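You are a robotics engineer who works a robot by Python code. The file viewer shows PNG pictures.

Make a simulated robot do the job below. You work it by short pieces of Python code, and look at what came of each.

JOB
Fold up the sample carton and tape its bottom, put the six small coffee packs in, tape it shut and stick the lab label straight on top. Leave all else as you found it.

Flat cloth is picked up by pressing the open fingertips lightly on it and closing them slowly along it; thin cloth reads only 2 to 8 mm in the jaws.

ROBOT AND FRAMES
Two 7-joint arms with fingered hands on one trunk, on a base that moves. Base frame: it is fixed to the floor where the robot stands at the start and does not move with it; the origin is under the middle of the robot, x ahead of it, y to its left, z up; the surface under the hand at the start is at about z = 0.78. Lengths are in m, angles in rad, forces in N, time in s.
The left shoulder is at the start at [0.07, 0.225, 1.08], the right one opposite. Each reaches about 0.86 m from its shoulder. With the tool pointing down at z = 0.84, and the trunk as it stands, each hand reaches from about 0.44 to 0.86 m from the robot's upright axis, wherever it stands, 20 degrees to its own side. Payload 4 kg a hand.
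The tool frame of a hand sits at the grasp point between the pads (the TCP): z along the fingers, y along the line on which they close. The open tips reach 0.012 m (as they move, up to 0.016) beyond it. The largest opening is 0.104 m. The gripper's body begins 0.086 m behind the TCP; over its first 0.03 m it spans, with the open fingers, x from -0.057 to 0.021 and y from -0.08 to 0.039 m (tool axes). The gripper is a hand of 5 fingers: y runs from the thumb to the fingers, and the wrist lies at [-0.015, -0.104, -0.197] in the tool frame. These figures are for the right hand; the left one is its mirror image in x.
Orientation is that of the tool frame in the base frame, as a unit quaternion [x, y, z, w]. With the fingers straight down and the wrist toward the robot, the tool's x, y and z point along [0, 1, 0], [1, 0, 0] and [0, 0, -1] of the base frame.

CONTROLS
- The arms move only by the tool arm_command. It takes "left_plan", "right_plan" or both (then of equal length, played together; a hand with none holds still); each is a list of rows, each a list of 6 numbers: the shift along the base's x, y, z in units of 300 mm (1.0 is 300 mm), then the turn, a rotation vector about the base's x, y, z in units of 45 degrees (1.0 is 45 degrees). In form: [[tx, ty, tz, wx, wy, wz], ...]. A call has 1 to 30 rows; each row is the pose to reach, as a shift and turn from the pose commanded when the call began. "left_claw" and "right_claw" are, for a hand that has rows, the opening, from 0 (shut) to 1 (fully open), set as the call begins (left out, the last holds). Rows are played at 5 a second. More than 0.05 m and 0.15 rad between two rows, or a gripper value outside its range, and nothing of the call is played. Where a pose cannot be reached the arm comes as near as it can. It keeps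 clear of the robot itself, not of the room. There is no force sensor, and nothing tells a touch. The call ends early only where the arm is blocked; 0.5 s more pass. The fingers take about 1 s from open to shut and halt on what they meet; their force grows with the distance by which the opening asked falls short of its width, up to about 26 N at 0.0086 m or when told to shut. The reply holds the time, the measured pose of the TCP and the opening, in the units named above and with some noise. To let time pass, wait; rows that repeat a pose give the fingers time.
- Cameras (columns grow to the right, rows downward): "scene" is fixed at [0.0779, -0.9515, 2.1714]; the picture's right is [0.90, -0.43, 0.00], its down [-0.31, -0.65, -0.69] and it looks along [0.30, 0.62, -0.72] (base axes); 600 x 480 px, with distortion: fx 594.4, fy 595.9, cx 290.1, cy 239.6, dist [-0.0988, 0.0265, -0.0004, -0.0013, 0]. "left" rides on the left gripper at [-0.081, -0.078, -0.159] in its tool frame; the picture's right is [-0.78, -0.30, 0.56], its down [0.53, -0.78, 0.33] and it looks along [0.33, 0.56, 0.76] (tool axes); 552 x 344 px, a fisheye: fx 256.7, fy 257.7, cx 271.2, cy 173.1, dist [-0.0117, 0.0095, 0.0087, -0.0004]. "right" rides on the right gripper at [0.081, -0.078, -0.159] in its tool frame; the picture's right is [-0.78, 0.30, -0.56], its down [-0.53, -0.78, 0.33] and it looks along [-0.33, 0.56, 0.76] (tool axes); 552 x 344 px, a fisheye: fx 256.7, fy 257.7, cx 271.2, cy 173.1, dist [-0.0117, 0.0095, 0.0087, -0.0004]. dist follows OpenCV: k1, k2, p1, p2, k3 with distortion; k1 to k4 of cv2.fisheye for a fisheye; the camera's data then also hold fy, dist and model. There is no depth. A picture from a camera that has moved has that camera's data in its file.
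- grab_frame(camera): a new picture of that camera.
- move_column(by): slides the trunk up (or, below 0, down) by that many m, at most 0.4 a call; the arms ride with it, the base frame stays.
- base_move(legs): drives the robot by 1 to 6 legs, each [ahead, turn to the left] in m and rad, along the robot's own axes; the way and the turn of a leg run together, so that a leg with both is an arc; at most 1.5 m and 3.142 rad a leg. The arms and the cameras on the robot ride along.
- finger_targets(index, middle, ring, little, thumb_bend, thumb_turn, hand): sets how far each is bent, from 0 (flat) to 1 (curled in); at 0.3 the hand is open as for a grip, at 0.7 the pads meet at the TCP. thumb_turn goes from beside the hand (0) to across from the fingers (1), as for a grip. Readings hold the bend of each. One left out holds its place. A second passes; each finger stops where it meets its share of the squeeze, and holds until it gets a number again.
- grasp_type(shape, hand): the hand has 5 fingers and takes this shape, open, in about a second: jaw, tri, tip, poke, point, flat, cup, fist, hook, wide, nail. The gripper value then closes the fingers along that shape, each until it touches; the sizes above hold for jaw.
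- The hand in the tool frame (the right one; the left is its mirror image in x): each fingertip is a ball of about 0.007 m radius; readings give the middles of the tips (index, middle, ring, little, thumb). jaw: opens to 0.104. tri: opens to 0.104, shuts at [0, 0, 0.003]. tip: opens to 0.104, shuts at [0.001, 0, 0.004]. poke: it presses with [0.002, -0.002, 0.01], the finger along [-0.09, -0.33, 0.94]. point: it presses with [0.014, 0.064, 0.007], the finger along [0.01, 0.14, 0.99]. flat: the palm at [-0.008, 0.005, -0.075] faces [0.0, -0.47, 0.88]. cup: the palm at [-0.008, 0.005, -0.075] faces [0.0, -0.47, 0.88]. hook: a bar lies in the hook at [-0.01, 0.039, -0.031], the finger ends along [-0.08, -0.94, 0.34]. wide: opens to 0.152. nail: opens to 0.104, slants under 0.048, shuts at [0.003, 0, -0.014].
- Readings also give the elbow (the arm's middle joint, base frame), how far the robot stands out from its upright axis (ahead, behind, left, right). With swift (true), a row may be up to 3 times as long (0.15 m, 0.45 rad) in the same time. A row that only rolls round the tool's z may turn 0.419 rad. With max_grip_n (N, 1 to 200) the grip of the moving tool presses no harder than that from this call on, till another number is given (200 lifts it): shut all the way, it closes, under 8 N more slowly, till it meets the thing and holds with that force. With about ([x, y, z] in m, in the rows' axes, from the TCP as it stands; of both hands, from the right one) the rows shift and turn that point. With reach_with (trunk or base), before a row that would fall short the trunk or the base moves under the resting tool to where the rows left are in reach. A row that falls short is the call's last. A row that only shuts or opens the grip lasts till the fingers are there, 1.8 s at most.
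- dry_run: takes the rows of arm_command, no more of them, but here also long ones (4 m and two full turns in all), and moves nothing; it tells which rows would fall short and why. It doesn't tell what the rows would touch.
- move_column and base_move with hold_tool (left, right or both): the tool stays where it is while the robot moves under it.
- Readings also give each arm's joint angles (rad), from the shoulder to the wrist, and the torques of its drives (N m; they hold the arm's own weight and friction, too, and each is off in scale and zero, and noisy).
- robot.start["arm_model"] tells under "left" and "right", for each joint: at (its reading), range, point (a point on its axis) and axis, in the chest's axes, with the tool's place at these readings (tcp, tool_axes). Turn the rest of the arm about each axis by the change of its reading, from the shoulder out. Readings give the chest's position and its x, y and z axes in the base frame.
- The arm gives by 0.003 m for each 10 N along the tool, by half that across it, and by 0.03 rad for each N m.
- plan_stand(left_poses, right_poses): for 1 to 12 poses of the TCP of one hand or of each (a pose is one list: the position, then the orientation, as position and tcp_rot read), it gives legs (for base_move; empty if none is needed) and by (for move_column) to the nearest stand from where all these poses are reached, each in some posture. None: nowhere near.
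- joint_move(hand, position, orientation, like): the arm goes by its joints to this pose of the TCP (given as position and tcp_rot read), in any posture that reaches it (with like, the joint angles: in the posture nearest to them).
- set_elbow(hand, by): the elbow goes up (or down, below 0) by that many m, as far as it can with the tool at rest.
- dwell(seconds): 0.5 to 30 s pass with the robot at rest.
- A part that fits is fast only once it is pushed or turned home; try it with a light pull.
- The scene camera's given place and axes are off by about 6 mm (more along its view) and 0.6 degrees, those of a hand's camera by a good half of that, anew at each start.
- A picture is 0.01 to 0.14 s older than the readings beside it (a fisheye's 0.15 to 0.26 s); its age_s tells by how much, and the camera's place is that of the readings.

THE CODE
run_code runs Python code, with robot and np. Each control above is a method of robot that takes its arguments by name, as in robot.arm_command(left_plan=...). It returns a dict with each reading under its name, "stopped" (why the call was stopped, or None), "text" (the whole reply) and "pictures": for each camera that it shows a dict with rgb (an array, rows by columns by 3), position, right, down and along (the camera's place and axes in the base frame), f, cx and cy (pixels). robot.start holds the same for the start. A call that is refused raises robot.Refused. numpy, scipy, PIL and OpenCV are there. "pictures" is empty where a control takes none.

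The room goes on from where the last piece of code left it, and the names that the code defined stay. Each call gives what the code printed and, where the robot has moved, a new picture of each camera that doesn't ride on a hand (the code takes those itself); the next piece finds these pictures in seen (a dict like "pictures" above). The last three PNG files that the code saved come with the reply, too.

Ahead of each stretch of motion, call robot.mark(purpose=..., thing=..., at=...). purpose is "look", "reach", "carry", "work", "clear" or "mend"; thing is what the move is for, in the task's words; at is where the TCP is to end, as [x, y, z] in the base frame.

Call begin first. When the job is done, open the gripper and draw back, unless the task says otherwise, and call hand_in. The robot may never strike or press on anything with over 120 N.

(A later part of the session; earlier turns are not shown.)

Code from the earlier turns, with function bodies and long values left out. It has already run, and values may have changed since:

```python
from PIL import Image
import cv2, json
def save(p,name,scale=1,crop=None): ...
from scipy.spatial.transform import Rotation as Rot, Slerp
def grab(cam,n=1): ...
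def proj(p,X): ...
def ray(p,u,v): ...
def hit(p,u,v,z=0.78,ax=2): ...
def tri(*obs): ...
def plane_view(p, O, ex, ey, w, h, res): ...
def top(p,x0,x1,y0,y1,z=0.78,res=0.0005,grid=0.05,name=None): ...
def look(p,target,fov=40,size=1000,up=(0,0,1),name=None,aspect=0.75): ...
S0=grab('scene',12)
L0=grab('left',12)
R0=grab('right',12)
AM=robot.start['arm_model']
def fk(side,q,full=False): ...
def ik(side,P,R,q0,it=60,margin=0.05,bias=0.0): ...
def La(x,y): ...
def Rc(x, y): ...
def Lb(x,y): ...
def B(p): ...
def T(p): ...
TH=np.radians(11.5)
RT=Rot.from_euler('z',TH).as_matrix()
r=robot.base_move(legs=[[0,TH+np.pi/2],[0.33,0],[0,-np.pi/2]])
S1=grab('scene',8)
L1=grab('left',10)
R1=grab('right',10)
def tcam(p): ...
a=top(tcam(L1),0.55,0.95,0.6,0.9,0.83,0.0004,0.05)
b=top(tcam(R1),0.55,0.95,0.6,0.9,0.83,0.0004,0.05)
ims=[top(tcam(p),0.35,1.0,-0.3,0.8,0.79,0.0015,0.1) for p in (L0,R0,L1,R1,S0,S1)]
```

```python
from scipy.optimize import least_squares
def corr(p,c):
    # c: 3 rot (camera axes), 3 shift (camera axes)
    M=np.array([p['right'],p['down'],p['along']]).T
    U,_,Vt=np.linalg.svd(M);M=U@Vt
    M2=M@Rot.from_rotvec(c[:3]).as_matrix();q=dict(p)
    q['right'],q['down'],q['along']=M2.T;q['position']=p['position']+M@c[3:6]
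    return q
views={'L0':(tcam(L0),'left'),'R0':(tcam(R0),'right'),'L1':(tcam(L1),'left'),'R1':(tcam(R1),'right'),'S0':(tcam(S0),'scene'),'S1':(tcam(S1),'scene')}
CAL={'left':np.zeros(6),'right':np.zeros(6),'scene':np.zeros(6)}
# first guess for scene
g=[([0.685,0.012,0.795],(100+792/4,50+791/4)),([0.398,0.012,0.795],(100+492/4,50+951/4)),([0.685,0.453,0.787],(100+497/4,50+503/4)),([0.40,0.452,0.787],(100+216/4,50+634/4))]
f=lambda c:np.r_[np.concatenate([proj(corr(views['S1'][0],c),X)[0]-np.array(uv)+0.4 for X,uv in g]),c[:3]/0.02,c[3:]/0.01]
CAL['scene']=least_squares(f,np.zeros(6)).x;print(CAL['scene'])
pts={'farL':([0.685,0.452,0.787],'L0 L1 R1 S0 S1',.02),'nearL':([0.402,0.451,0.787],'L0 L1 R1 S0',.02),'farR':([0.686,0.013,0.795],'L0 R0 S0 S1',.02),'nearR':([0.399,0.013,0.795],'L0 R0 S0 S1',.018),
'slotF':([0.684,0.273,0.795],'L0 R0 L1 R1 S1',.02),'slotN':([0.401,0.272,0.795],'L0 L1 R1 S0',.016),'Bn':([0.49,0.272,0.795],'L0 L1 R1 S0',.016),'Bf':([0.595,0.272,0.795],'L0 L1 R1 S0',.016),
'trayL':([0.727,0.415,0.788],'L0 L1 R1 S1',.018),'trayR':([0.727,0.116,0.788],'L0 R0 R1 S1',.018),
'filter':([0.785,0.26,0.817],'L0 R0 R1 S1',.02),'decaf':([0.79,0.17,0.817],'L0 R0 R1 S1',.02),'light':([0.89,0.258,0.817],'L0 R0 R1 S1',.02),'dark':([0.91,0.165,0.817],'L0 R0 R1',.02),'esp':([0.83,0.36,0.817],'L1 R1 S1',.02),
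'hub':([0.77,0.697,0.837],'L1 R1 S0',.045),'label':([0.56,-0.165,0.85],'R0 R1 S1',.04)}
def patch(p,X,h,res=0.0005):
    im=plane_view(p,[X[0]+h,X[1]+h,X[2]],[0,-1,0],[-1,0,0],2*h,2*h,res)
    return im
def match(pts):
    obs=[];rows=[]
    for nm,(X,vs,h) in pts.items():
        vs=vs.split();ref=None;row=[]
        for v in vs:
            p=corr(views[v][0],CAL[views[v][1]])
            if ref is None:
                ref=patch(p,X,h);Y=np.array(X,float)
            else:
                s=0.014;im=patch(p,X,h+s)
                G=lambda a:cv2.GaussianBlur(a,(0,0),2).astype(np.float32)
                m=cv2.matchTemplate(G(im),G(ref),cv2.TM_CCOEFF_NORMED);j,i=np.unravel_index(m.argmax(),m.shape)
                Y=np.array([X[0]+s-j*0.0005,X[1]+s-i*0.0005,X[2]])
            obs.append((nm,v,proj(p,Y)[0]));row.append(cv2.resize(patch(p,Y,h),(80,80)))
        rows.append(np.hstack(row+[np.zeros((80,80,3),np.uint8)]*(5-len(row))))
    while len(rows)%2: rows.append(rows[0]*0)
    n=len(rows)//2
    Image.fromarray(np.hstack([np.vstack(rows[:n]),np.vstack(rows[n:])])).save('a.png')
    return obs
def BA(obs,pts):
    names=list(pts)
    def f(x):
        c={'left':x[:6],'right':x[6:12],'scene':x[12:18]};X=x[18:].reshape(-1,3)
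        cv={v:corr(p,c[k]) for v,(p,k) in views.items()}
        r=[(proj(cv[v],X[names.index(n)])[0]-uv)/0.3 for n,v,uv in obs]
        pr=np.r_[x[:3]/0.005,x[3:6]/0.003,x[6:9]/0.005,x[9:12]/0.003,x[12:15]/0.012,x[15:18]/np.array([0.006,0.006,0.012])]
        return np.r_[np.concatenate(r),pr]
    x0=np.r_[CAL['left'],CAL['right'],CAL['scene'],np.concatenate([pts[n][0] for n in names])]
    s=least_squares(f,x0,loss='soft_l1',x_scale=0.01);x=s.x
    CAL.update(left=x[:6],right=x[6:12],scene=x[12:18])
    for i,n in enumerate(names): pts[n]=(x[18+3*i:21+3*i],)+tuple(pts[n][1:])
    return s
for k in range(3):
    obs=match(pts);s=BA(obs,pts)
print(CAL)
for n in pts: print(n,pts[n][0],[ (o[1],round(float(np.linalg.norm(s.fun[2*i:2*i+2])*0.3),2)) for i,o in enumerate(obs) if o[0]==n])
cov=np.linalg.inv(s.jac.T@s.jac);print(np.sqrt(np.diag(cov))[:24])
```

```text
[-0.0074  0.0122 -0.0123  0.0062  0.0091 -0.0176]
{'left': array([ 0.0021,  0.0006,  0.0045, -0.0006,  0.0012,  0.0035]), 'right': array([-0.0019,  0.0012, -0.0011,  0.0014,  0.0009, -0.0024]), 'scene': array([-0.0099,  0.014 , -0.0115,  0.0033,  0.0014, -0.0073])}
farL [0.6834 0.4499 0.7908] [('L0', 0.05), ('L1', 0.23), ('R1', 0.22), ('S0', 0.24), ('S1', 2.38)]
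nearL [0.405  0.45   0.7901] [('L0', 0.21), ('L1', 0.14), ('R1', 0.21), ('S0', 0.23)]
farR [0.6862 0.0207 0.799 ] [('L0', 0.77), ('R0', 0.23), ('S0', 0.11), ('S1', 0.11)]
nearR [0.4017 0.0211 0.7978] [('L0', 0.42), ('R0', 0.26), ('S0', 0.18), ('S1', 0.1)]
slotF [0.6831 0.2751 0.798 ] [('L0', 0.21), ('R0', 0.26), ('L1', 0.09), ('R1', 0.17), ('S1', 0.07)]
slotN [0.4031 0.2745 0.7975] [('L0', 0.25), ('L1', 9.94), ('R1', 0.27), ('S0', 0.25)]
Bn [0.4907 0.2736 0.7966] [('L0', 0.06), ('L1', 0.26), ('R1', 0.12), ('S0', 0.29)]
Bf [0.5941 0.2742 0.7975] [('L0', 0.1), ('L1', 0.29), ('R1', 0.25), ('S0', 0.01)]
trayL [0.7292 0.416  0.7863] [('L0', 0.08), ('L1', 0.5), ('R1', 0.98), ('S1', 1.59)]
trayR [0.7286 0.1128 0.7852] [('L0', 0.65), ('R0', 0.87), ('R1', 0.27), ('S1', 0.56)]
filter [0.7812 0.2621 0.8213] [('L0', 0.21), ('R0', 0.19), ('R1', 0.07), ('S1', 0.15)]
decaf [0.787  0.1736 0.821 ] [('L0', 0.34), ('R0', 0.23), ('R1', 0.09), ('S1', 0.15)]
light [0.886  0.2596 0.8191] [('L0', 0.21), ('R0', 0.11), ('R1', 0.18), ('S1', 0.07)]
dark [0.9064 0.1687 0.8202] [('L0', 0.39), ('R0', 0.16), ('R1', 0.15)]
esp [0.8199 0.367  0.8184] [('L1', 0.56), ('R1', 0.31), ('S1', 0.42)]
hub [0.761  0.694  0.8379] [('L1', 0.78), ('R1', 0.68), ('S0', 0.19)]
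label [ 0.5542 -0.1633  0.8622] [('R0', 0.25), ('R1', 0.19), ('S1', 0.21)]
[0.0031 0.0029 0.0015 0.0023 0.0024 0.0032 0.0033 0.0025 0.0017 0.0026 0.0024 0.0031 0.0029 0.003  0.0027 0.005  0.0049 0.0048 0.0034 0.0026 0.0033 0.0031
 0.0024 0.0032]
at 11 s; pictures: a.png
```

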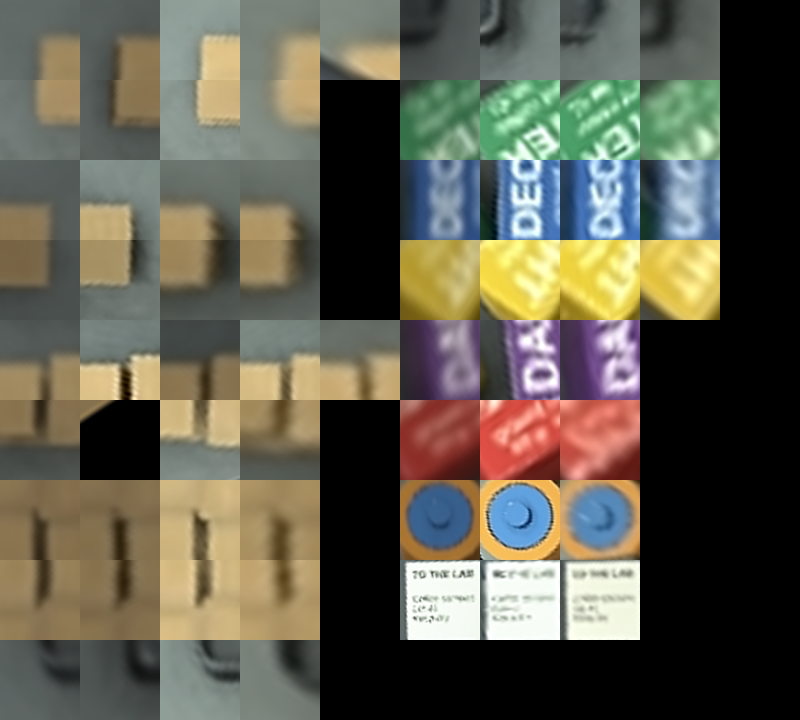

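```python
from scipy.interpolate import PchipInterpolator
def G(cam,n=6): return corr(tcam(grab(cam,n)),CAL[cam])
def rot(ax,deg):
    a={'u':[1,0,0],'v':[0,1,0],'z':[0,0,1]}[ax] if isinstance(ax,str) else np.array(ax,float)/np.linalg.norm(ax)
    return Rot.from_rotvec(np.array(a,float)*np.radians(deg)).as_matrix()
DOWN=np.array([[0,1,0],[1,0,0],[0,0,-1.]]).T
def Rzy(z,y):
    z=np.array(z,float);z/=np.linalg.norm(z);y=np.array(y,float);y-=z*(y@z);y/=np.linalg.norm(y);return np.array([np.cross(y,z),y,z]).T
ST={}
def upd(r):
    if 'left_position' in r: ST.update({k:v for k,v in r.items() if k!='pictures'})
    return r
def meas(s): return T(ST[s+'_position']),RT.T@Rot.from_quat(ST[s+'_tcp_rot']).as_matrix()
def tips(s):
    p,R=meas(s);return p+np.array(ST[s+'_fingertips'])@R.T
def ang(Ra,Rb): return np.linalg.norm(Rot.from_matrix(Ra@Rb.T).as_rotvec())
upd(r);CMD={s:meas(s) for s in('left','right')}
def sample(W,v=0.04,w=0.13,lin=False,start=None):
    start=start or CMD
    W={s:[start[s]]+[(np.array(p,float),R) for p,R in ws] for s,ws in W.items() if ws}
    n=len(next(iter(W.values())))
    vs=np.broadcast_to(v,n-1)
    c=np.array([max(max(np.linalg.norm(ws[i+1][0]-ws[i][0])/vs[i],ang(ws[i+1][1],ws[i][1])/w,0.05) for ws in W.values()) for i in range(n-1)])
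    if lin:
        c=np.ceil(c-1e-6)
    t=np.r_[0,np.cumsum(c)];N=int(np.ceil(t[-1]-1e-6))
    while True:
        ts=np.linspace(0,t[-1],N+1);out={};ok=True
        for s,ws in W.items():
            P=np.array([x[0] for x in ws])
            Ps=np.array([np.interp(ts,t,P[:,k]) for k in range(3)]).T if lin else PchipInterpolator(t,P)(ts)
            Rs=Slerp(t,Rot.from_matrix([x[1] for x in ws]))(np.clip(ts,0,t[-1])).as_matrix()
            if np.linalg.norm(np.diff(Ps,axis=0),axis=1).max()>0.049: ok=False
            out[s]=list(zip(Ps[1:],Rs[1:]))
        if ok: return out
        N+=1
def rows(s,poses):
    p0,R0_=CMD[s]
    return [np.r_[B(p-p0)/0.3,B(Rot.from_matrix(R@R0_.T).as_rotvec())/(np.pi/4)].tolist() for p,R in poses]
def status(sides=('left','right')):
    for s in sides:
        p,R=meas(s)
        print(s,'p',p,'err mm',((p-CMD[s][0])*1000).round(1),'rot',np.degrees(Rot.from_matrix(R@CMD[s][1].T).as_rotvec()).round(1),'w',ST[s+'_grip_width'],'q',np.round(ST[s+'_joint angles'],2),'elb',T(ST[s+'_elbow']).round(2))
def dry(S):
    n=len(next(iter(S.values())));idx=np.unique(np.linspace(0,n-1,min(n,30)).round().astype(int))
    return robot.dry_run(**{s+'_plan':rows(s,[S[s][i] for i in idx]) for s in S})['text']
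def play(S,lc=None,rc=None,check=True,quiet=False,**kw):
    if check:
        t=dry(S)
        if not t.startswith('every row is in reach'): print('DRY:',t);raise RuntimeError('not in reach')
    n=len(next(iter(S.values())));k=int(np.ceil(n/30));cuts=np.linspace(0,n,k+1).round().astype(int)
    for a,b in zip(cuts[:-1],cuts[1:]):
        args={s+'_plan':rows(s,S[s][a:b]) for s in S}
        if a==0:
            if lc is not None: args['left_claw']=lc
            if rc is not None: args['right_claw']=rc
        r=upd(robot.arm_command(**args,**kw))
        if r['stopped']:
            print('STOPPED',r['stopped']);print(r['text'])
            for s in S: CMD[s]=meas(s)
            raise RuntimeError('stopped')
        for s in S: CMD[s]=S[s][b-1]
    if not quiet: status(list(S))
    return r
def go(L=None,R=None,v=0.04,w=0.13,lin=False,**kw):
    return play(sample({'left':L,'right':R},v,w,lin),**kw)
def mark(purpose,thing,p): robot.mark(purpose=purpose,thing=thing,at=B(p).round(4).tolist())
def chest():
    return T(ST['chest position']),RT.T@np.array(ST['chest axes']).T
def track(s,poses,q=None,ch=None,show=True,bias=0.03):
    c,C=ch or chest();q=np.array(ST[s+'_joint angles']) if q is None else q;res=[]
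    for p,R in poses:
        q,e,a,el=ik(s,C.T@(p-c),C.T@R,q,it=12,bias=bias);res.append((q,e,a,c+C@el))
    if show:
        for i in np.unique(np.linspace(0,len(res)-1,8).round().astype(int)): print(s,i,res[i][0].round(2),round(res[i][1],3),round(res[i][2],2),res[i][3].round(2))
        print(' worst',max(x[1] for x in res).round(4),max(x[2] for x in res).round(3))
    return res
print(chest())
Lw=[([0.543,0.46,0.795],DOWN),([0.543,0.47,0.87],rot('u',-90)@DOWN),([0.543,0.47,0.96],rot('v',45)@rot('u',-90)@DOWN),([0.543,0.47,0.925],rot('v',90)@rot('u',-90)@DOWN)]
Rw=[([0.543,0.0,0.795],DOWN),([0.543,0.17,0.87],rot('u',90)@DOWN),([0.543,0.17,0.96],rot('v',45)@rot('u',90)@DOWN),([0.543,0.17,0.925],rot('v',90)@rot('u',90)@DOWN)]
S=sample({'left':Lw,'right':Rw})
print(Lw[1][1],Rw[1][1])
track('left',S['left']);track('right',S['right']);print(dry(S))
```

```text
(array([0.0216, 0.3285, 1.0797]), array([[ 0.996 ,  0.0894,  0.0001],
       [-0.0894,  0.996 , -0.    ],
       [-0.0001,  0.    ,  1.    ]]))
[[ 0.  1.  0.]
 [ 0.  0. -1.]
 [-1.  0. -0.]] [[ 0.  1.  0.]
 [ 0.  0.  1.]
 [ 1.  0. -0.]]
left 0 [ 0.35  1.41  0.27  2.15  1.42 -1.63  0.54] 0.0 0.0 [0.17 0.87 1.04]
left 6 [ 0.78  0.99 -0.74  2.26  0.76 -1.59  0.99] 0.0 0.0 [0.28 0.8  0.95]
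left 12 [ 0.75  0.81 -0.9   2.14  0.55 -1.52  1.12] 0.0 0.0 [0.3  0.76 0.91]
left 18 [ 0.45  1.07 -0.64  2.1   0.92 -0.81  1.16] 0.0 0.0 [0.22 0.82 0.93]
left 25 [ 0.05  0.97 -0.29  1.92  2.03 -0.42  0.31] 0.0 0.0 [0.16 0.81 0.89]
left 31 [ 0.11  1.04 -0.23  2.02  1.85 -0.51  1.07] 0.0 0.0 [0.17 0.82 0.91]
left 37 [ 0.51  1.16 -0.43  1.99  1.86 -0.91  1.79] 0.0 0.0 [0.22 0.84 0.97]
left 43 [ 0.72  1.05 -0.6   1.77  1.99 -1.3   2.13] 0.0 0.0 [0.26 0.81 0.96]
 worst 0.0 0.0
right 0 [ 1.8   0.5  -1.36  1.78 -1.92  1.64 -1.92] 0.0 0.0 [ 0.35 -0.07  1.15]
right 6 [ 1.54  1.01 -1.61  2.01 -2.17  1.17 -2.07] 0.0 0.0 [ 0.24 -0.19  1.07]
right 12 [ 1.39  1.15 -1.64  1.93 -2.18  0.88 -2.21] 0.0 0.0 [ 0.19 -0.21  1.05]
right 18 [ 1.17  1.2  -1.45  1.84 -1.58  0.48 -2.49] 0.0 0.0 [ 0.17 -0.21  1.03]
right 25 [ 0.39  0.85 -0.59  1.76 -1.1   0.52 -2.86] 0.0 0.0 [ 0.15 -0.15  0.88]
right 31 [ 0.5   0.9  -0.59  1.87 -1.28  0.6  -2.11] 0.0 0.0 [ 0.16 -0.16  0.9 ]
right 37 [ 0.87  0.95 -0.77  1.83 -1.28  0.98 -1.4 ] 0.0 0.0 [ 0.21 -0.18  0.96]
right 43 [ 1.02  0.85 -0.92  1.59 -1.12  1.32 -1.09] 0.0 0.0 [ 0.25 -0.16  0.97]
 worst 0.0 0.0
every row is in reach
left fingertips at the last pose, as now bent (base frame): [[0.444, 0.568, 0.867], [0.428, 0.563, 0.866], [0.41, 0.564, 0.865], [0.392, 0.579, 0.868], [0.438, 0.567, 0.984]]
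right fingertips at the last pose, as now bent (base frame): [[0.502, 0.28, 0.866], [0.486, 0.277, 0.865], [0.47, 0.27, 0.865], [0.459, 0.248, 0.867], [0.497, 0.277, 0.983]]
at 11 s; pictures: scene
```

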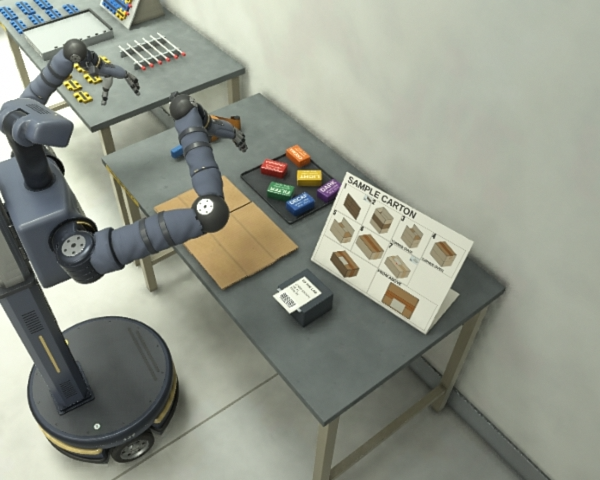

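```python
RL0=rot('z',5)@DOWN;RR0=rot('u',4)@rot('z',-5)@DOWN
mark('reach','sample carton',[0.543,0.471,0.82])
r=go(L=[([0.53,0.50,0.90],RL0),([0.543,0.471,0.82],RL0)],R=[([0.548,0.03,0.90],RR0),([0.543,-0.001,0.82],RR0)],lc=0.52,rc=0.52,v=[0.045,0.03])
print(tips('left'),tips('right'));print(ST['left_fingertips'],ST['left_joint torques'],ST['right_joint torques'],ST['chest position'])
L2=G('left');R2=G('right');S2=G('scene')
save(L2,'l.png',2.5);save(R2,'r.png',2.5);save(S2,'s.png',4,(80,80,430,350))
```

```text
left p [0.5417 0.4726 0.8199] err mm [-1.3  1.6 -0.1] rot [0.1 0.1 0.1] w 0.0531 q [-1.02  2.49  0.68  2.16  0.89 -0.99  1.93] elb [0.37 0.71 1.21]
right p [ 0.5406 -0.0004  0.8201] err mm [-2.4  0.6  0.1] rot [-0.  -0.2  0.1] w 0.0527 q [ 1.25  1.16 -1.38  1.97 -2.2   1.05 -2.18] elb [ 0.19 -0.21  1.04]
[[0.5758 0.4699 0.8162]
 [0.5742 0.4865 0.8156]
 [0.5744 0.5025 0.8196]
 [0.5748 0.518  0.8316]
 [0.5067 0.4695 0.8164]] [[ 0.5754  0.0036  0.816 ]
 [ 0.5736 -0.0146  0.8153]
 [ 0.5733 -0.0303  0.8183]
 [ 0.5744 -0.0455  0.8294]
 [ 0.5063  0.0025  0.8166]]
[[-0.0057, 0.0337, 0.0037], [0.011, 0.0336, 0.0043], [0.0269, 0.0352, 0.0003], [0.0423, 0.037, -0.0117], [0.0, -0.0351, 0.0035]] [13.14, 1.38, 5.06, -0.29, -0.81, -0.29, 0.15] [13.15, 2.22, 8.17, -0.14, -0.34, -0.44, 0.21] [-0.0442, 0.3261, 1.0792]
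at 13 s; pictures: scene, l.png, r.png, s.png
```

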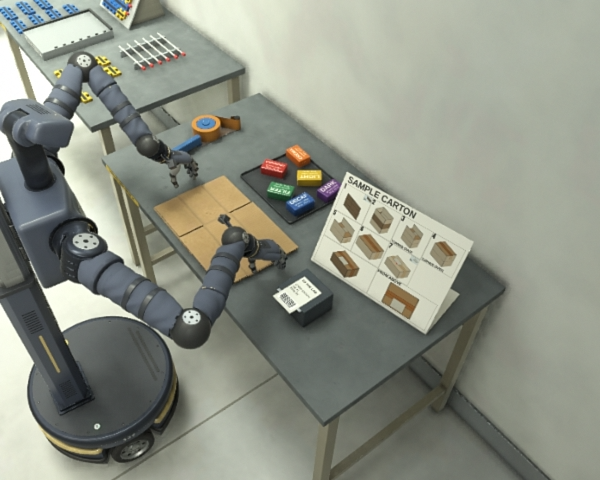

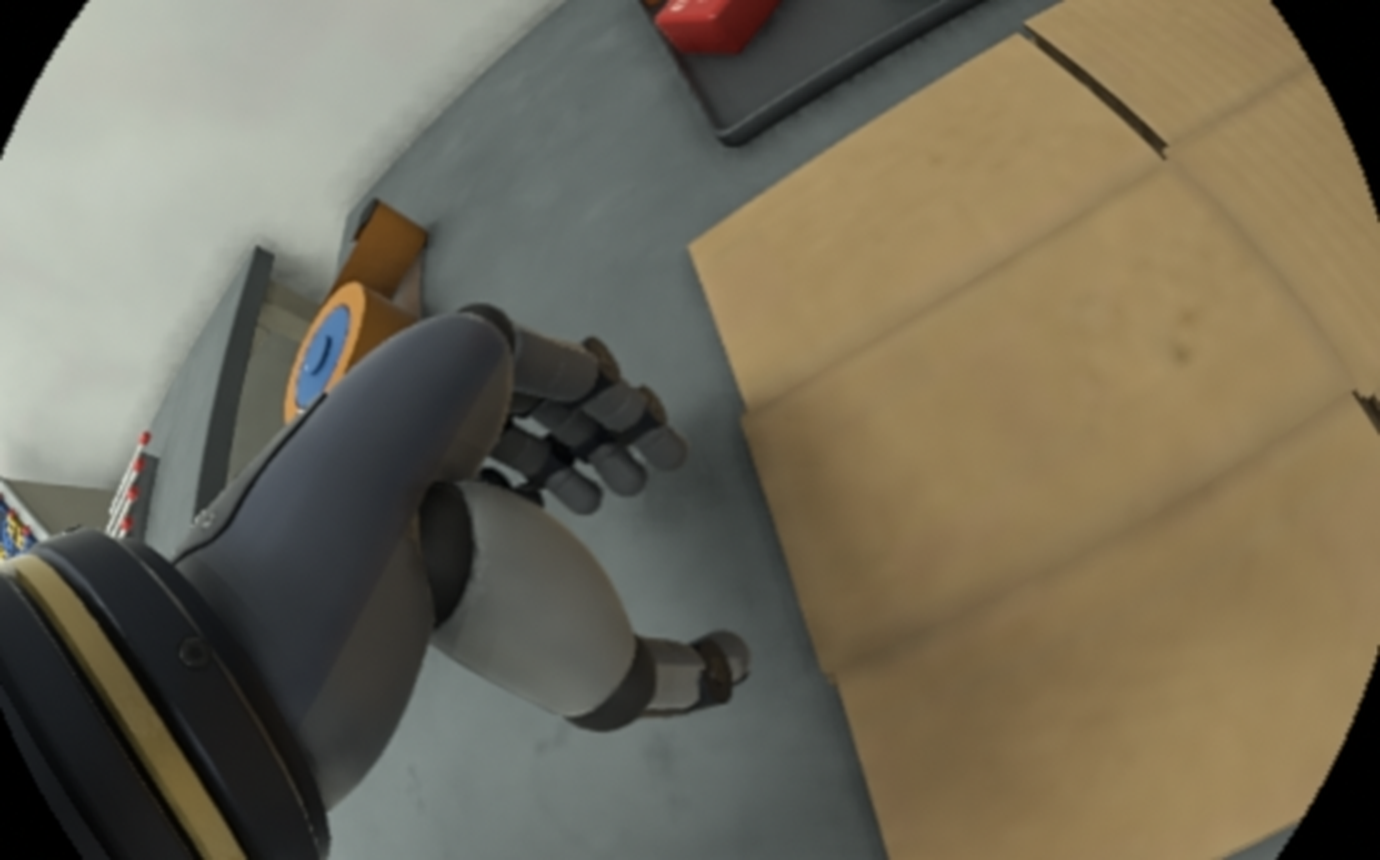

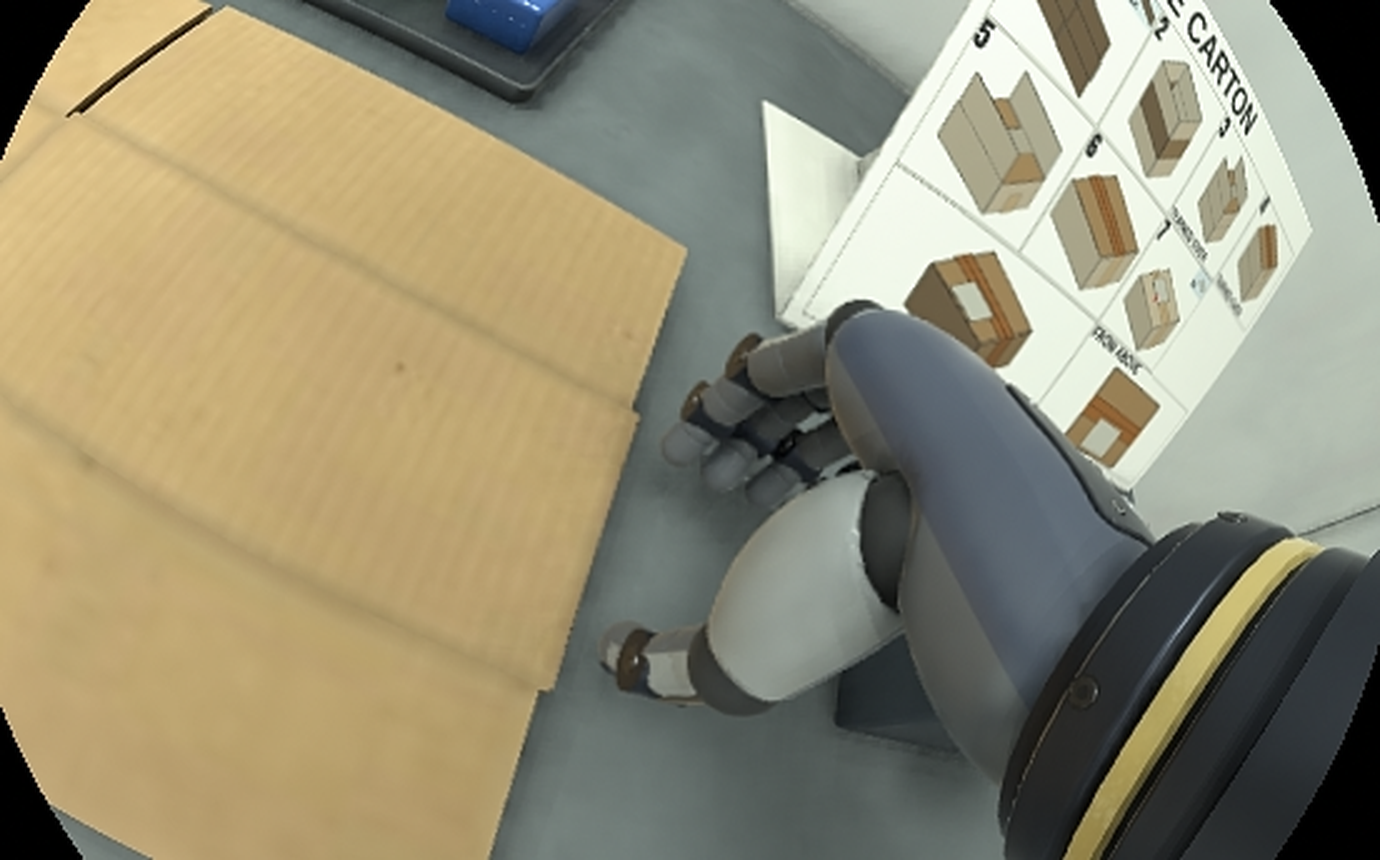

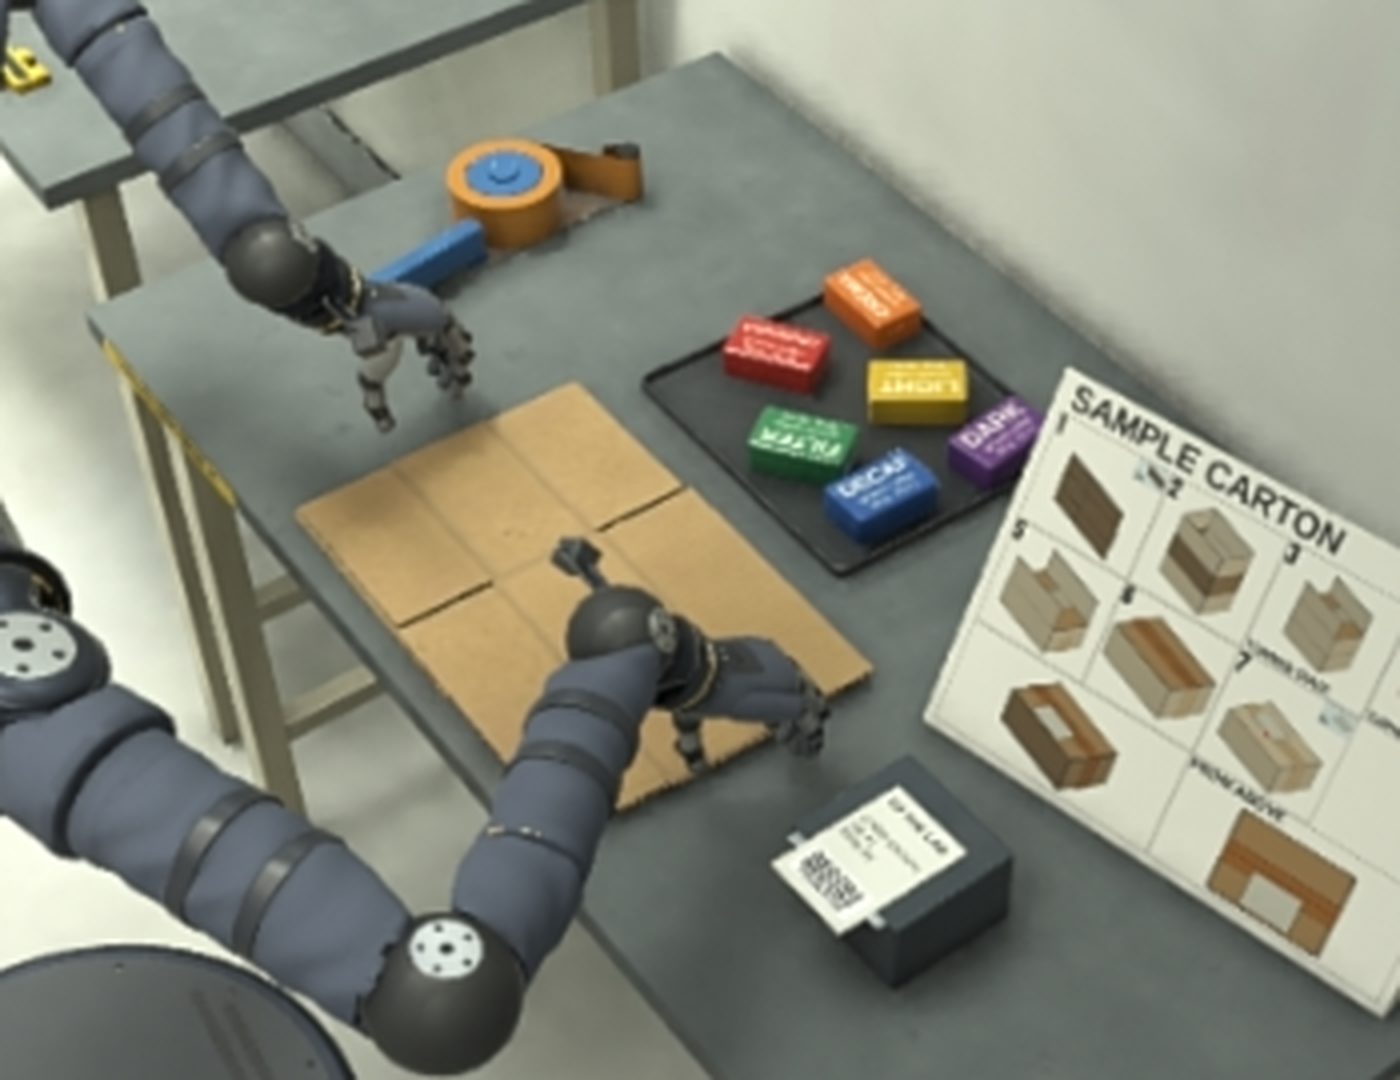

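```python
views['L2']=(tcam(grab('left',8)),'left');views['R2']=(tcam(grab('right',8)),'right');views['S2']=(tcam(grab('scene',8)),'scene')
def setv(n,vs,h=None): pts[n]=(pts[n][0],vs,h or pts[n][2])
setv('farL','L0 L1 R1 S2 L2');setv('nearL','L0 L1 R1 S2');setv('farR','R0 L0 S2 S1 R2');setv('slotF','L0 R0 L1 R1 S2 L2 R2',0.012);setv('slotN','L0 R1 S2');setv('Bf','L0 L1 R1 S2 L2 R2');setv('trayL','L0 L1 R1 S2 L2');setv('trayR','L0 R0 R1 S2 R2')
pts['speck']=([0.565,0.099,0.798],'R0 L0 R2',0.008);pts['specks']=([0.537,0.317,0.796],'L0 L1 R1 L2',0.014)
pts['Af']=([0.592,0.451,0.79],'L0 L1 R1 L2',0.014);pts['An']=([0.495,0.451,0.79],'L0 L1 R1 L2',0.014);pts['Cf']=([0.595,0.02,0.798],'R0 L0 R2',0.012);pts['Cn']=([0.493,0.02,0.798],'R0 L0 R2 R1',0.012)
def match(pts,s=0.006):
    obs=[];rows_=[]
    for nm,(X,vs,h) in pts.items():
        vs=vs.split();ref=None;row=[]
        for v in vs:
            p=corr(views[v][0],CAL[views[v][1]])
            if ref is None: ref=patch(p,X,h);Y=np.array(X,float)
            else:
                im=patch(p,X,h+s);Gb=lambda a:cv2.GaussianBlur(a,(0,0),2).astype(np.float32)
                m=cv2.matchTemplate(Gb(im),Gb(ref),cv2.TM_CCOEFF_NORMED);j,i=np.unravel_index(m.argmax(),m.shape)
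                Y=np.array([X[0]+s-j*0.0005,X[1]+s-i*0.0005,X[2]])
            obs.append((nm,v,proj(p,Y)[0]));row.append(cv2.resize(patch(p,Y,h),(80,80)))
        rows_.append(np.hstack(row+[np.zeros((80,80,3),np.uint8)]*(7-len(row))))
    while len(rows_)%2: rows_.append(rows_[0]*0)
    n=len(rows_)//2
    Image.fromarray(np.hstack([np.vstack(rows_[:n]),np.vstack(rows_[n:])])).save('a.png')
    return obs
for k in range(3):
    obs=match(pts);s=BA(obs,pts)
print(CAL)
for n in pts: print(n,pts[n][0],[ (o[1],round(float(np.linalg.norm(s.fun[2*i:2*i+2])*0.3),2)) for i,o in enumerate(obs) if o[0]==n])
def CV(v): return corr(views[v][0],CAL[views[v][1]])
def overlay(p,X,name=None,scale=3,crop=None,rad=0,lines=()):
    im=Image.fromarray(p['rgb']);crop=crop or (0,0,im.width,im.height);im=im.crop(crop);im=np.array(im.resize((int(im.width*scale),int(im.height*scale)),Image.BICUBIC))
    f=lambda x:tuple(int(t) for t in ((proj(p,x)[0]-np.array(crop[:2])+0.5)*scale-0.5).round())
    for x in X: cv2.circle(im,f(x),max(2,int(rad/np.linalg.norm(x-p['position'])*p['f']*scale)),(255,0,0),1)
    for a,b in lines:
        a=np.array(a,float);b=np.array(b,float);P=[f(a+(b-a)*t) for t in np.linspace(0,1,12)]
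        for i in range(11): cv2.line(im,P[i],P[i+1],(0,255,255),1)
    if name: Image.fromarray(im).save(name)
    return im
a=overlay(CV('L2'),tips('left'),scale=5,crop=(190,130,340,300),rad=0.007);b=overlay(CV('R2'),tips('right'),scale=5,crop=(200,130,350,300),rad=0.007)
Image.fromarray(np.hstack([a,b])).save('b.png')
for s_ in CMD: CMD[s_]=meas(s_)
S=sample({'left':Lw,'right':Rw});track('left',S['left']);print(dry(S))
```

```text
{'left': array([-0.0004,  0.0003,  0.0046, -0.0004,  0.0003,  0.0004]), 'right': array([ 0.0006,  0.0012,  0.    ,  0.002 ,  0.0035, -0.0044]), 'scene': array([-0.0095,  0.0139, -0.0115,  0.0019,  0.0018, -0.0065])}
farL [0.6813 0.4495 0.7934] [('L0', 0.01), ('L1', 0.4), ('R1', 0.28), ('S2', 0.1), ('L2', 0.08)]
nearL [0.4042 0.4475 0.7923] [('L0', 0.39), ('L1', 0.26), ('R1', 0.24), ('S2', 0.32)]
farR [0.6838 0.0191 0.8009] [('R0', 0.28), ('L0', 0.45), ('S2', 0.15), ('S1', 0.15), ('R2', 0.08)]
nearR [0.4016 0.0217 0.8003] [('L0', 0.33), ('R0', 0.23), ('S0', 0.12), ('S1', 0.12)]
slotF [0.682  0.2753 0.8006] [('L0', 0.23), ('R0', 0.14), ('L1', 0.33), ('R1', 0.23), ('S2', 0.07), ('L2', 0.27), ('R2', 0.41)]
slotN [0.4016 0.2739 0.7992] [('L0', 0.1), ('R1', 0.24), ('S2', 0.35)]
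Bn [0.4891 0.273  0.7991] [('L0', 0.05), ('L1', 0.11), ('R1', 0.04), ('S0', 0.24)]
Bf [0.5935 0.2754 0.8   ] [('L0', 0.42), ('L1', 0.22), ('R1', 0.54), ('S2', 0.49), ('L2', 0.43), ('R2', 0.3)]
trayL [0.7241 0.4134 0.7884] [('L0', 0.36), ('L1', 1.24), ('R1', 0.63), ('S2', 1.42), ('L2', 0.28)]
trayR [0.7304 0.1062 0.7884] [('L0', 0.97), ('R0', 0.98), ('R1', 0.93), ('S2', 0.68), ('R2', 0.39)]
filter [0.7805 0.263  0.823 ] [('L0', 0.25), ('R0', 0.31), ('R1', 0.27), ('S1', 0.07)]
decaf [0.7868 0.1744 0.823 ] [('L0', 0.25), ('R0', 0.24), ('R1', 0.1), ('S1', 0.08)]
light [0.8838 0.2604 0.8217] [('L0', 0.15), ('R0', 0.11), ('R1', 0.11), ('S1', 0.14)]
dark [0.9066 0.1702 0.8229] [('L0', 0.33), ('R0', 0.2), ('R1', 0.08)]
esp [0.8116 0.3713 0.8194] [('L1', 0.7), ('R1', 0.24), ('S1', 0.59)]
hub [0.7529 0.6909 0.8397] [('L1', 0.79), ('R1', 0.81), ('S0', 0.34)]
label [ 0.5513 -0.1628  0.8636] [('R0', 0.21), ('R1', 0.15), ('S1', 0.21)]
speck [0.5615 0.0984 0.8008] [('R0', 0.14), ('L0', 0.33), ('R2', 0.06)]
specks [0.535  0.317  0.7978] [('L0', 0.1), ('L1', 0.24), ('R1', 0.17), ('L2', 0.1)]
Af [0.5864 0.4494 0.7864] [('L0', 1.13), ('L1', 2.52), ('R1', 0.14), ('L2', 4.1)]
An [0.4924 0.4438 0.7926] [('L0', 0.76), ('L1', 0.1), ('R1', 0.63), ('L2', 0.16)]
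Cf [0.5915 0.0196 0.7992] [('R0', 0.27), ('L0', 0.44), ('R2', 0.05)]
Cn [0.4905 0.0202 0.8   ] [('R0', 0.19), ('L0', 0.41), ('R2', 0.24), ('R1', 0.34)]
left 0 [-1.1   2.5   0.68  2.13  0.78 -0.93  1.93] 0.0 0.0 [0.38 0.71 1.19]
left 4 [-1.1   2.18  0.59  2.13  0.41 -0.46  2.22] 0.0 0.0 [0.32 0.79 1.15]
left 7 [-1.1   2.01  0.56  2.09 -0.21 -0.16  2.87] 0.011 0.05 [0.28 0.83 1.13]
left 11 [-1.1   2.5  -0.01  1.92  1.72  1.15  1.45] 0.003 0.01 [0.37 0.72 1.18]
left 14 [-1.07  2.26  0.16  1.95  1.54  0.92  1.73] 0.0 0.0 [0.33 0.78 1.16]
left 18 [-0.63  2.32  0.    2.04  1.22  0.58  2.62] 0.0 0.0 [0.28 0.77 1.25]
left 21 [-0.62  2.41 -0.05  2.1   1.28  0.57  2.84] 0.021 0.15 [0.29 0.75 1.27]
left 25 [-0.71  2.41  0.07  2.23  1.62  0.35  2.84] 0.057 0.4 [0.31 0.75 1.25]
 worst 0.0567 0.403
left hand would fall short: row 8, 9, 10, 11, 12, 13, 14, 15, 16, 17, 22, 23, 24, 25, 26 (row 8: joint 1, 7 at its end (1 is at the shoulder); short by 0.002 m and 0.052 rad; another posture of the arm reaches the last pose; with reach_with the robot looks for a place from which the rows are in reach)
left fingertips at the last pose, as now bent (base frame): [[0.446, 0.565, 0.891], [0.429, 0.562, 0.891], [0.413, 0.563, 0.89], [0.396, 0.571, 0.888], [0.44, 0.565, 0.96]]
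right fingertips at the last pose, as now bent (base frame): [[0.505, 0.281, 0.89], [0.488, 0.277, 0.89], [0.473, 0.27, 0.889], [0.461, 0.255, 0.887], [0.499, 0.278, 0.959]]
at 13 s; pictures: scene, a.png, b.png
```

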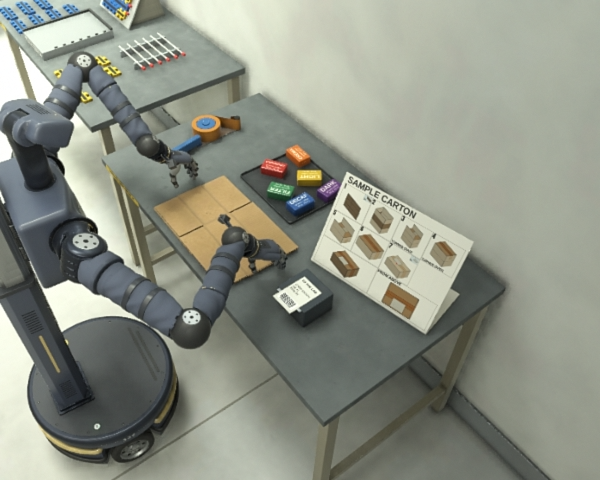

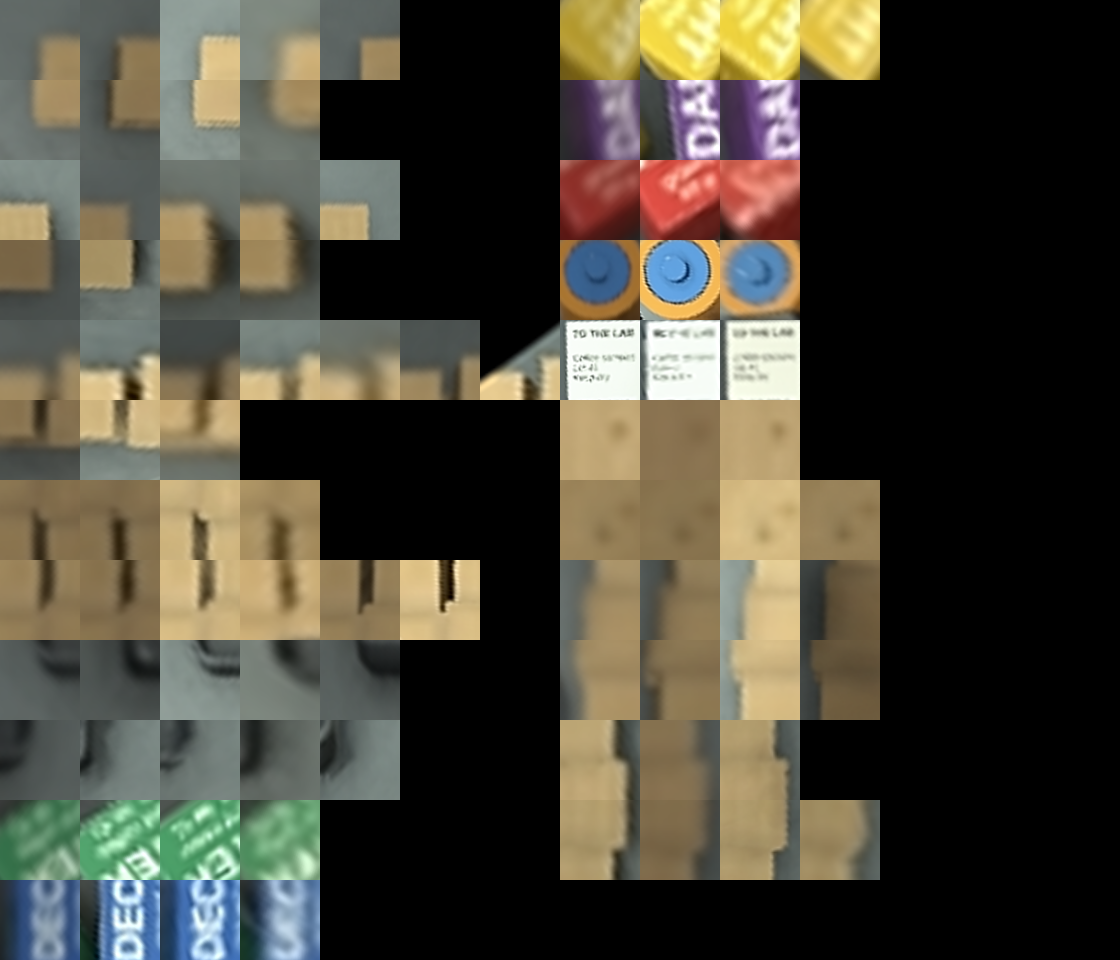

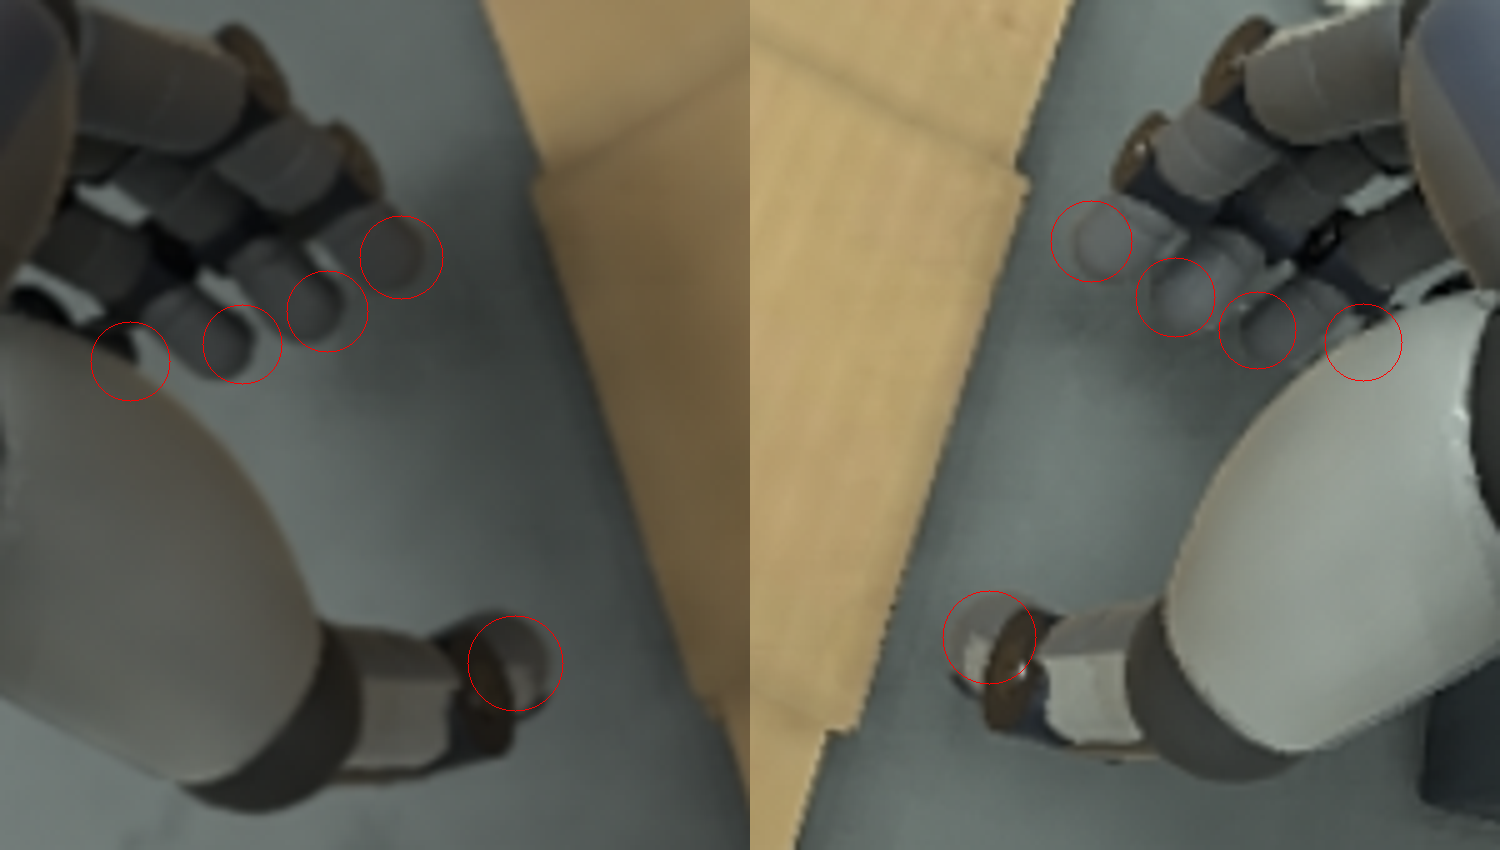

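```python
for n in ['Af','trayL','trayR','hub','esp']: pts.pop(n)
for k in range(2):
    obs=match(pts);s=BA(obs,pts)
print(CAL)
for n in pts: print(n,pts[n][0])
def selfmotion(s,q,steps=60,sign=1,h=0.08):
    P,R=fk(s,q);q=np.array(q,float);prev=None;out=[];lo,hi=np.array(AM[s]['range']).T
    for i in range(steps):
        p,r,pt,ax=fk(s,q,True);J=np.r_[np.cross(ax,p-pt).T,0.25*ax.T];n=np.linalg.svd(J)[2][-1]
        if prev is None: n*=sign*np.sign(fk(s,q+0.01*n,True)[2][3][2]-pt[3][2])
        elif n@prev<0: n=-n
        prev=n;q,e,a,el=ik(s,P,R,q+h*n,margin=0.0);out.append((q,el))
        if (q>hi-0.01).any() or (q<lo+0.01).any(): break
    return out
c,C=chest()
for q,el in selfmotion('left',ST['left_joint angles'],70,-1)[::4]: print(q.round(2),(c+C@el).round(2))
```

```text
{'left': array([ 0.    , -0.0001,  0.004 , -0.0014,  0.0015, -0.0002]), 'right': array([ 0.0003,  0.0008, -0.0006,  0.0014,  0.0032, -0.0055]), 'scene': array([-0.0092,  0.0134, -0.0105,  0.0013,  0.0015, -0.0032])}
farL [0.6809 0.4508 0.7936]
nearL [0.4045 0.4474 0.7931]
farR [0.6827 0.0194 0.8019]
nearR [0.402  0.0235 0.8013]
slotF [0.6819 0.2766 0.8013]
slotN [0.4014 0.2751 0.8005]
Bn [0.489  0.2742 0.7998]
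Bf [0.5936 0.2776 0.8006]
filter [0.78   0.2647 0.8238]
decaf [0.7865 0.1762 0.8239]
light [0.8826 0.2622 0.8226]
dark [0.9079 0.1719 0.8232]
label [ 0.5502 -0.1611  0.8644]
speck [0.5606 0.0995 0.8012]
specks [0.534  0.3186 0.7988]
An [0.4914 0.4429 0.7936]
Cf [0.5898 0.0206 0.8001]
Cn [0.4898 0.022  0.8008]
[-1.05  2.46  0.72  2.16  0.89 -1.02  1.9 ] [0.37 0.72 1.2 ]
at 13 s; pictures: a.png
```

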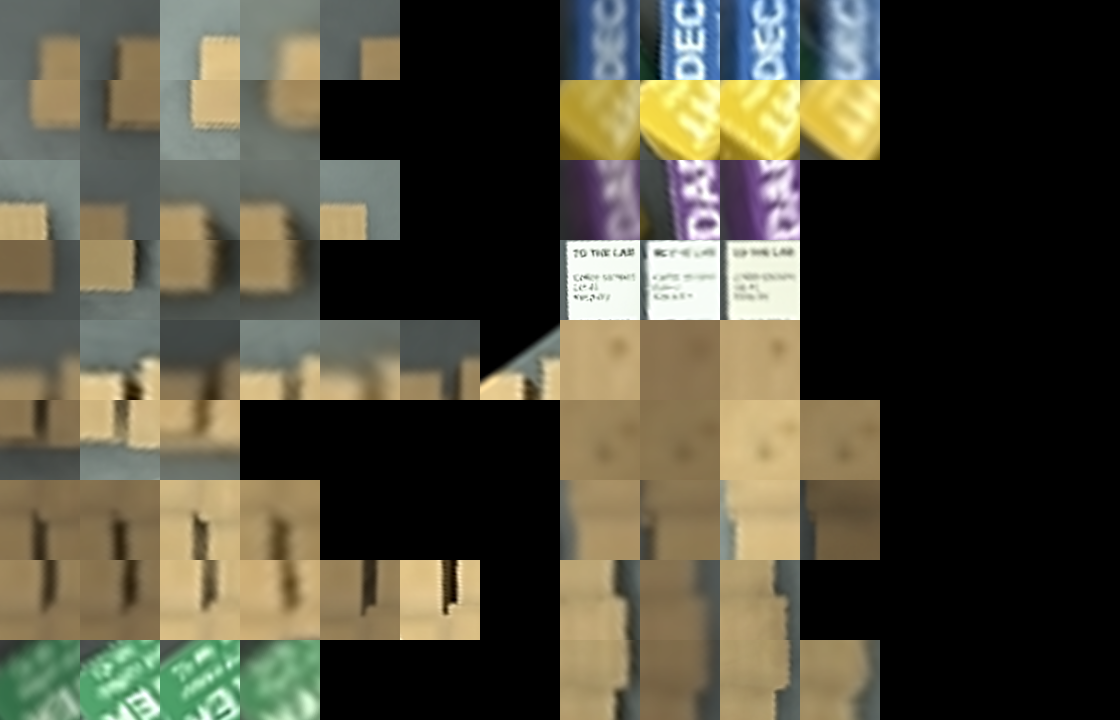

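```python
def iksolve(s,p,R,q0,bias=0.05,ch=None):
    c,C=ch or chest();q,e,a,el=ik(s,C.T@(np.array(p)-c),C.T@R,q0,it=150,bias=bias);return q,e,a,c+C@el
def fkT(s,q):
    c,C=chest();P,R=fk(s,q);return c+C@P,C@R
qa=iksolve('left',[0.543,0.50,0.90],RL0,ST['left_joint angles'],bias=0)[0]
qb,e,a,el=iksolve('left',[0.543,0.48,0.88],RL0,[0.75,0.81,-0.9,2.14,0.55,-1.52,1.12]);print(qa,qb,e,a,el)
for t in np.linspace(0,1,11):
    p,R=fkT('left',qa+(qb-qa)*t);print(p,R[:,2])
```

```text
[-0.7568  2.3874  0.6478  2.1896  1.1438 -0.9626  1.6773] [ 1.2515  0.9082 -1.2061  2.1801  0.8354 -1.6304  1.3171] 1.3617045967705355e-05 5.8098952641855854e-05 [0.3414 0.7752 1.0177]
[0.543 0.5   0.9  ] [ 0.  0. -1.]
[0.5563 0.5928 0.929 ] [ 0.0719  0.0488 -0.9962]
[0.5486 0.6672 0.9416] [ 0.1014  0.0608 -0.993 ]
[0.532  0.7162 0.9353] [ 0.1033  0.0348 -0.994 ]
[0.5174 0.7365 0.9145] [ 0.0887 -0.021  -0.9958]
[0.5109 0.7288 0.8879] [ 0.0632 -0.0902 -0.9939]
[0.5135 0.6972 0.8646] [ 0.0298 -0.1522 -0.9879]
[0.5221 0.6484 0.8511] [-0.0069 -0.1862 -0.9825]
[0.5321 0.5907 0.8503] [-0.0357 -0.1761 -0.9837]
[0.5395 0.5322 0.8609] [-0.0395 -0.1135 -0.9927]
[0.543 0.48  0.88 ] [-0. -0. -1.]
at 13 s; pictures: none, as the robot has not moved
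```

```python
def jmove(s,p,R,like=None):
    kw=dict(hand=s,position=B(p).tolist(),orientation=Rot.from_matrix(RT@R).as_quat().tolist())
    if like is not None: kw['like']=[float(x) for x in like]
    r=upd(robot.joint_move(**kw));CMD[s]=(np.array(p,float),R)
    if r['stopped']: print(r['stopped']);CMD[s]=meas(s)
    status([s]);return r
mark('mend','sample carton',[0.52,0.53,0.92])
go(L=[([0.50,0.56,0.93],RL0)])
qb=iksolve('left',[0.52,0.53,0.92],RL0,[0.75,0.81,-0.9,2.14,0.55,-1.52,1.12],bias=0)[0];print(qb)
r=jmove('left',[0.52,0.53,0.92],RL0,qb)
mark('reach','sample carton',[0.542,0.469,0.815])
go(L=[([0.542,0.469,0.815],RL0)],v=0.035)
S=sample({'left':Lw,'right':Rw});print(dry(S))
```

```text
left p [0.4999 0.5593 0.9299] err mm [-0.1 -0.7 -0.1] rot [-0.2  0.  -0.1] w 0.0531 q [-0.51  2.12  0.53  2.34  1.2  -1.04  1.46] elb [0.24 0.81 1.23]
[ 0.9538  0.9498 -0.7017  2.2736  0.8667 -1.8157  1.0948]
left p [0.5196 0.5306 0.9189] err mm [-0.4  0.6 -1.1] rot [ 0.   0.  -0.1] w 0.0531 q [ 0.93  0.94 -0.68  2.28  0.86 -1.83  1.08] elb [0.31 0.79 0.97]
left p [0.5429 0.4685 0.8151] err mm [ 0.9 -0.5  0.1] rot [-0.1  0.1 -0.1] w 0.0531 q [ 0.81  0.76 -0.91  2.15  0.53 -1.69  1.16] elb [0.32 0.74 0.92]
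every row is in reach
left fingertips at the last pose, as now bent (base frame): [[0.445, 0.566, 0.891], [0.428, 0.563, 0.891], [0.412, 0.563, 0.89], [0.395, 0.572, 0.888], [0.439, 0.566, 0.96]]
right fingertips at the last pose, as now bent (base frame): [[0.505, 0.281, 0.89], [0.488, 0.277, 0.89], [0.473, 0.27, 0.889], [0.461, 0.255, 0.887], [0.499, 0.278, 0.959]]
at 19 s; pictures: scene
```

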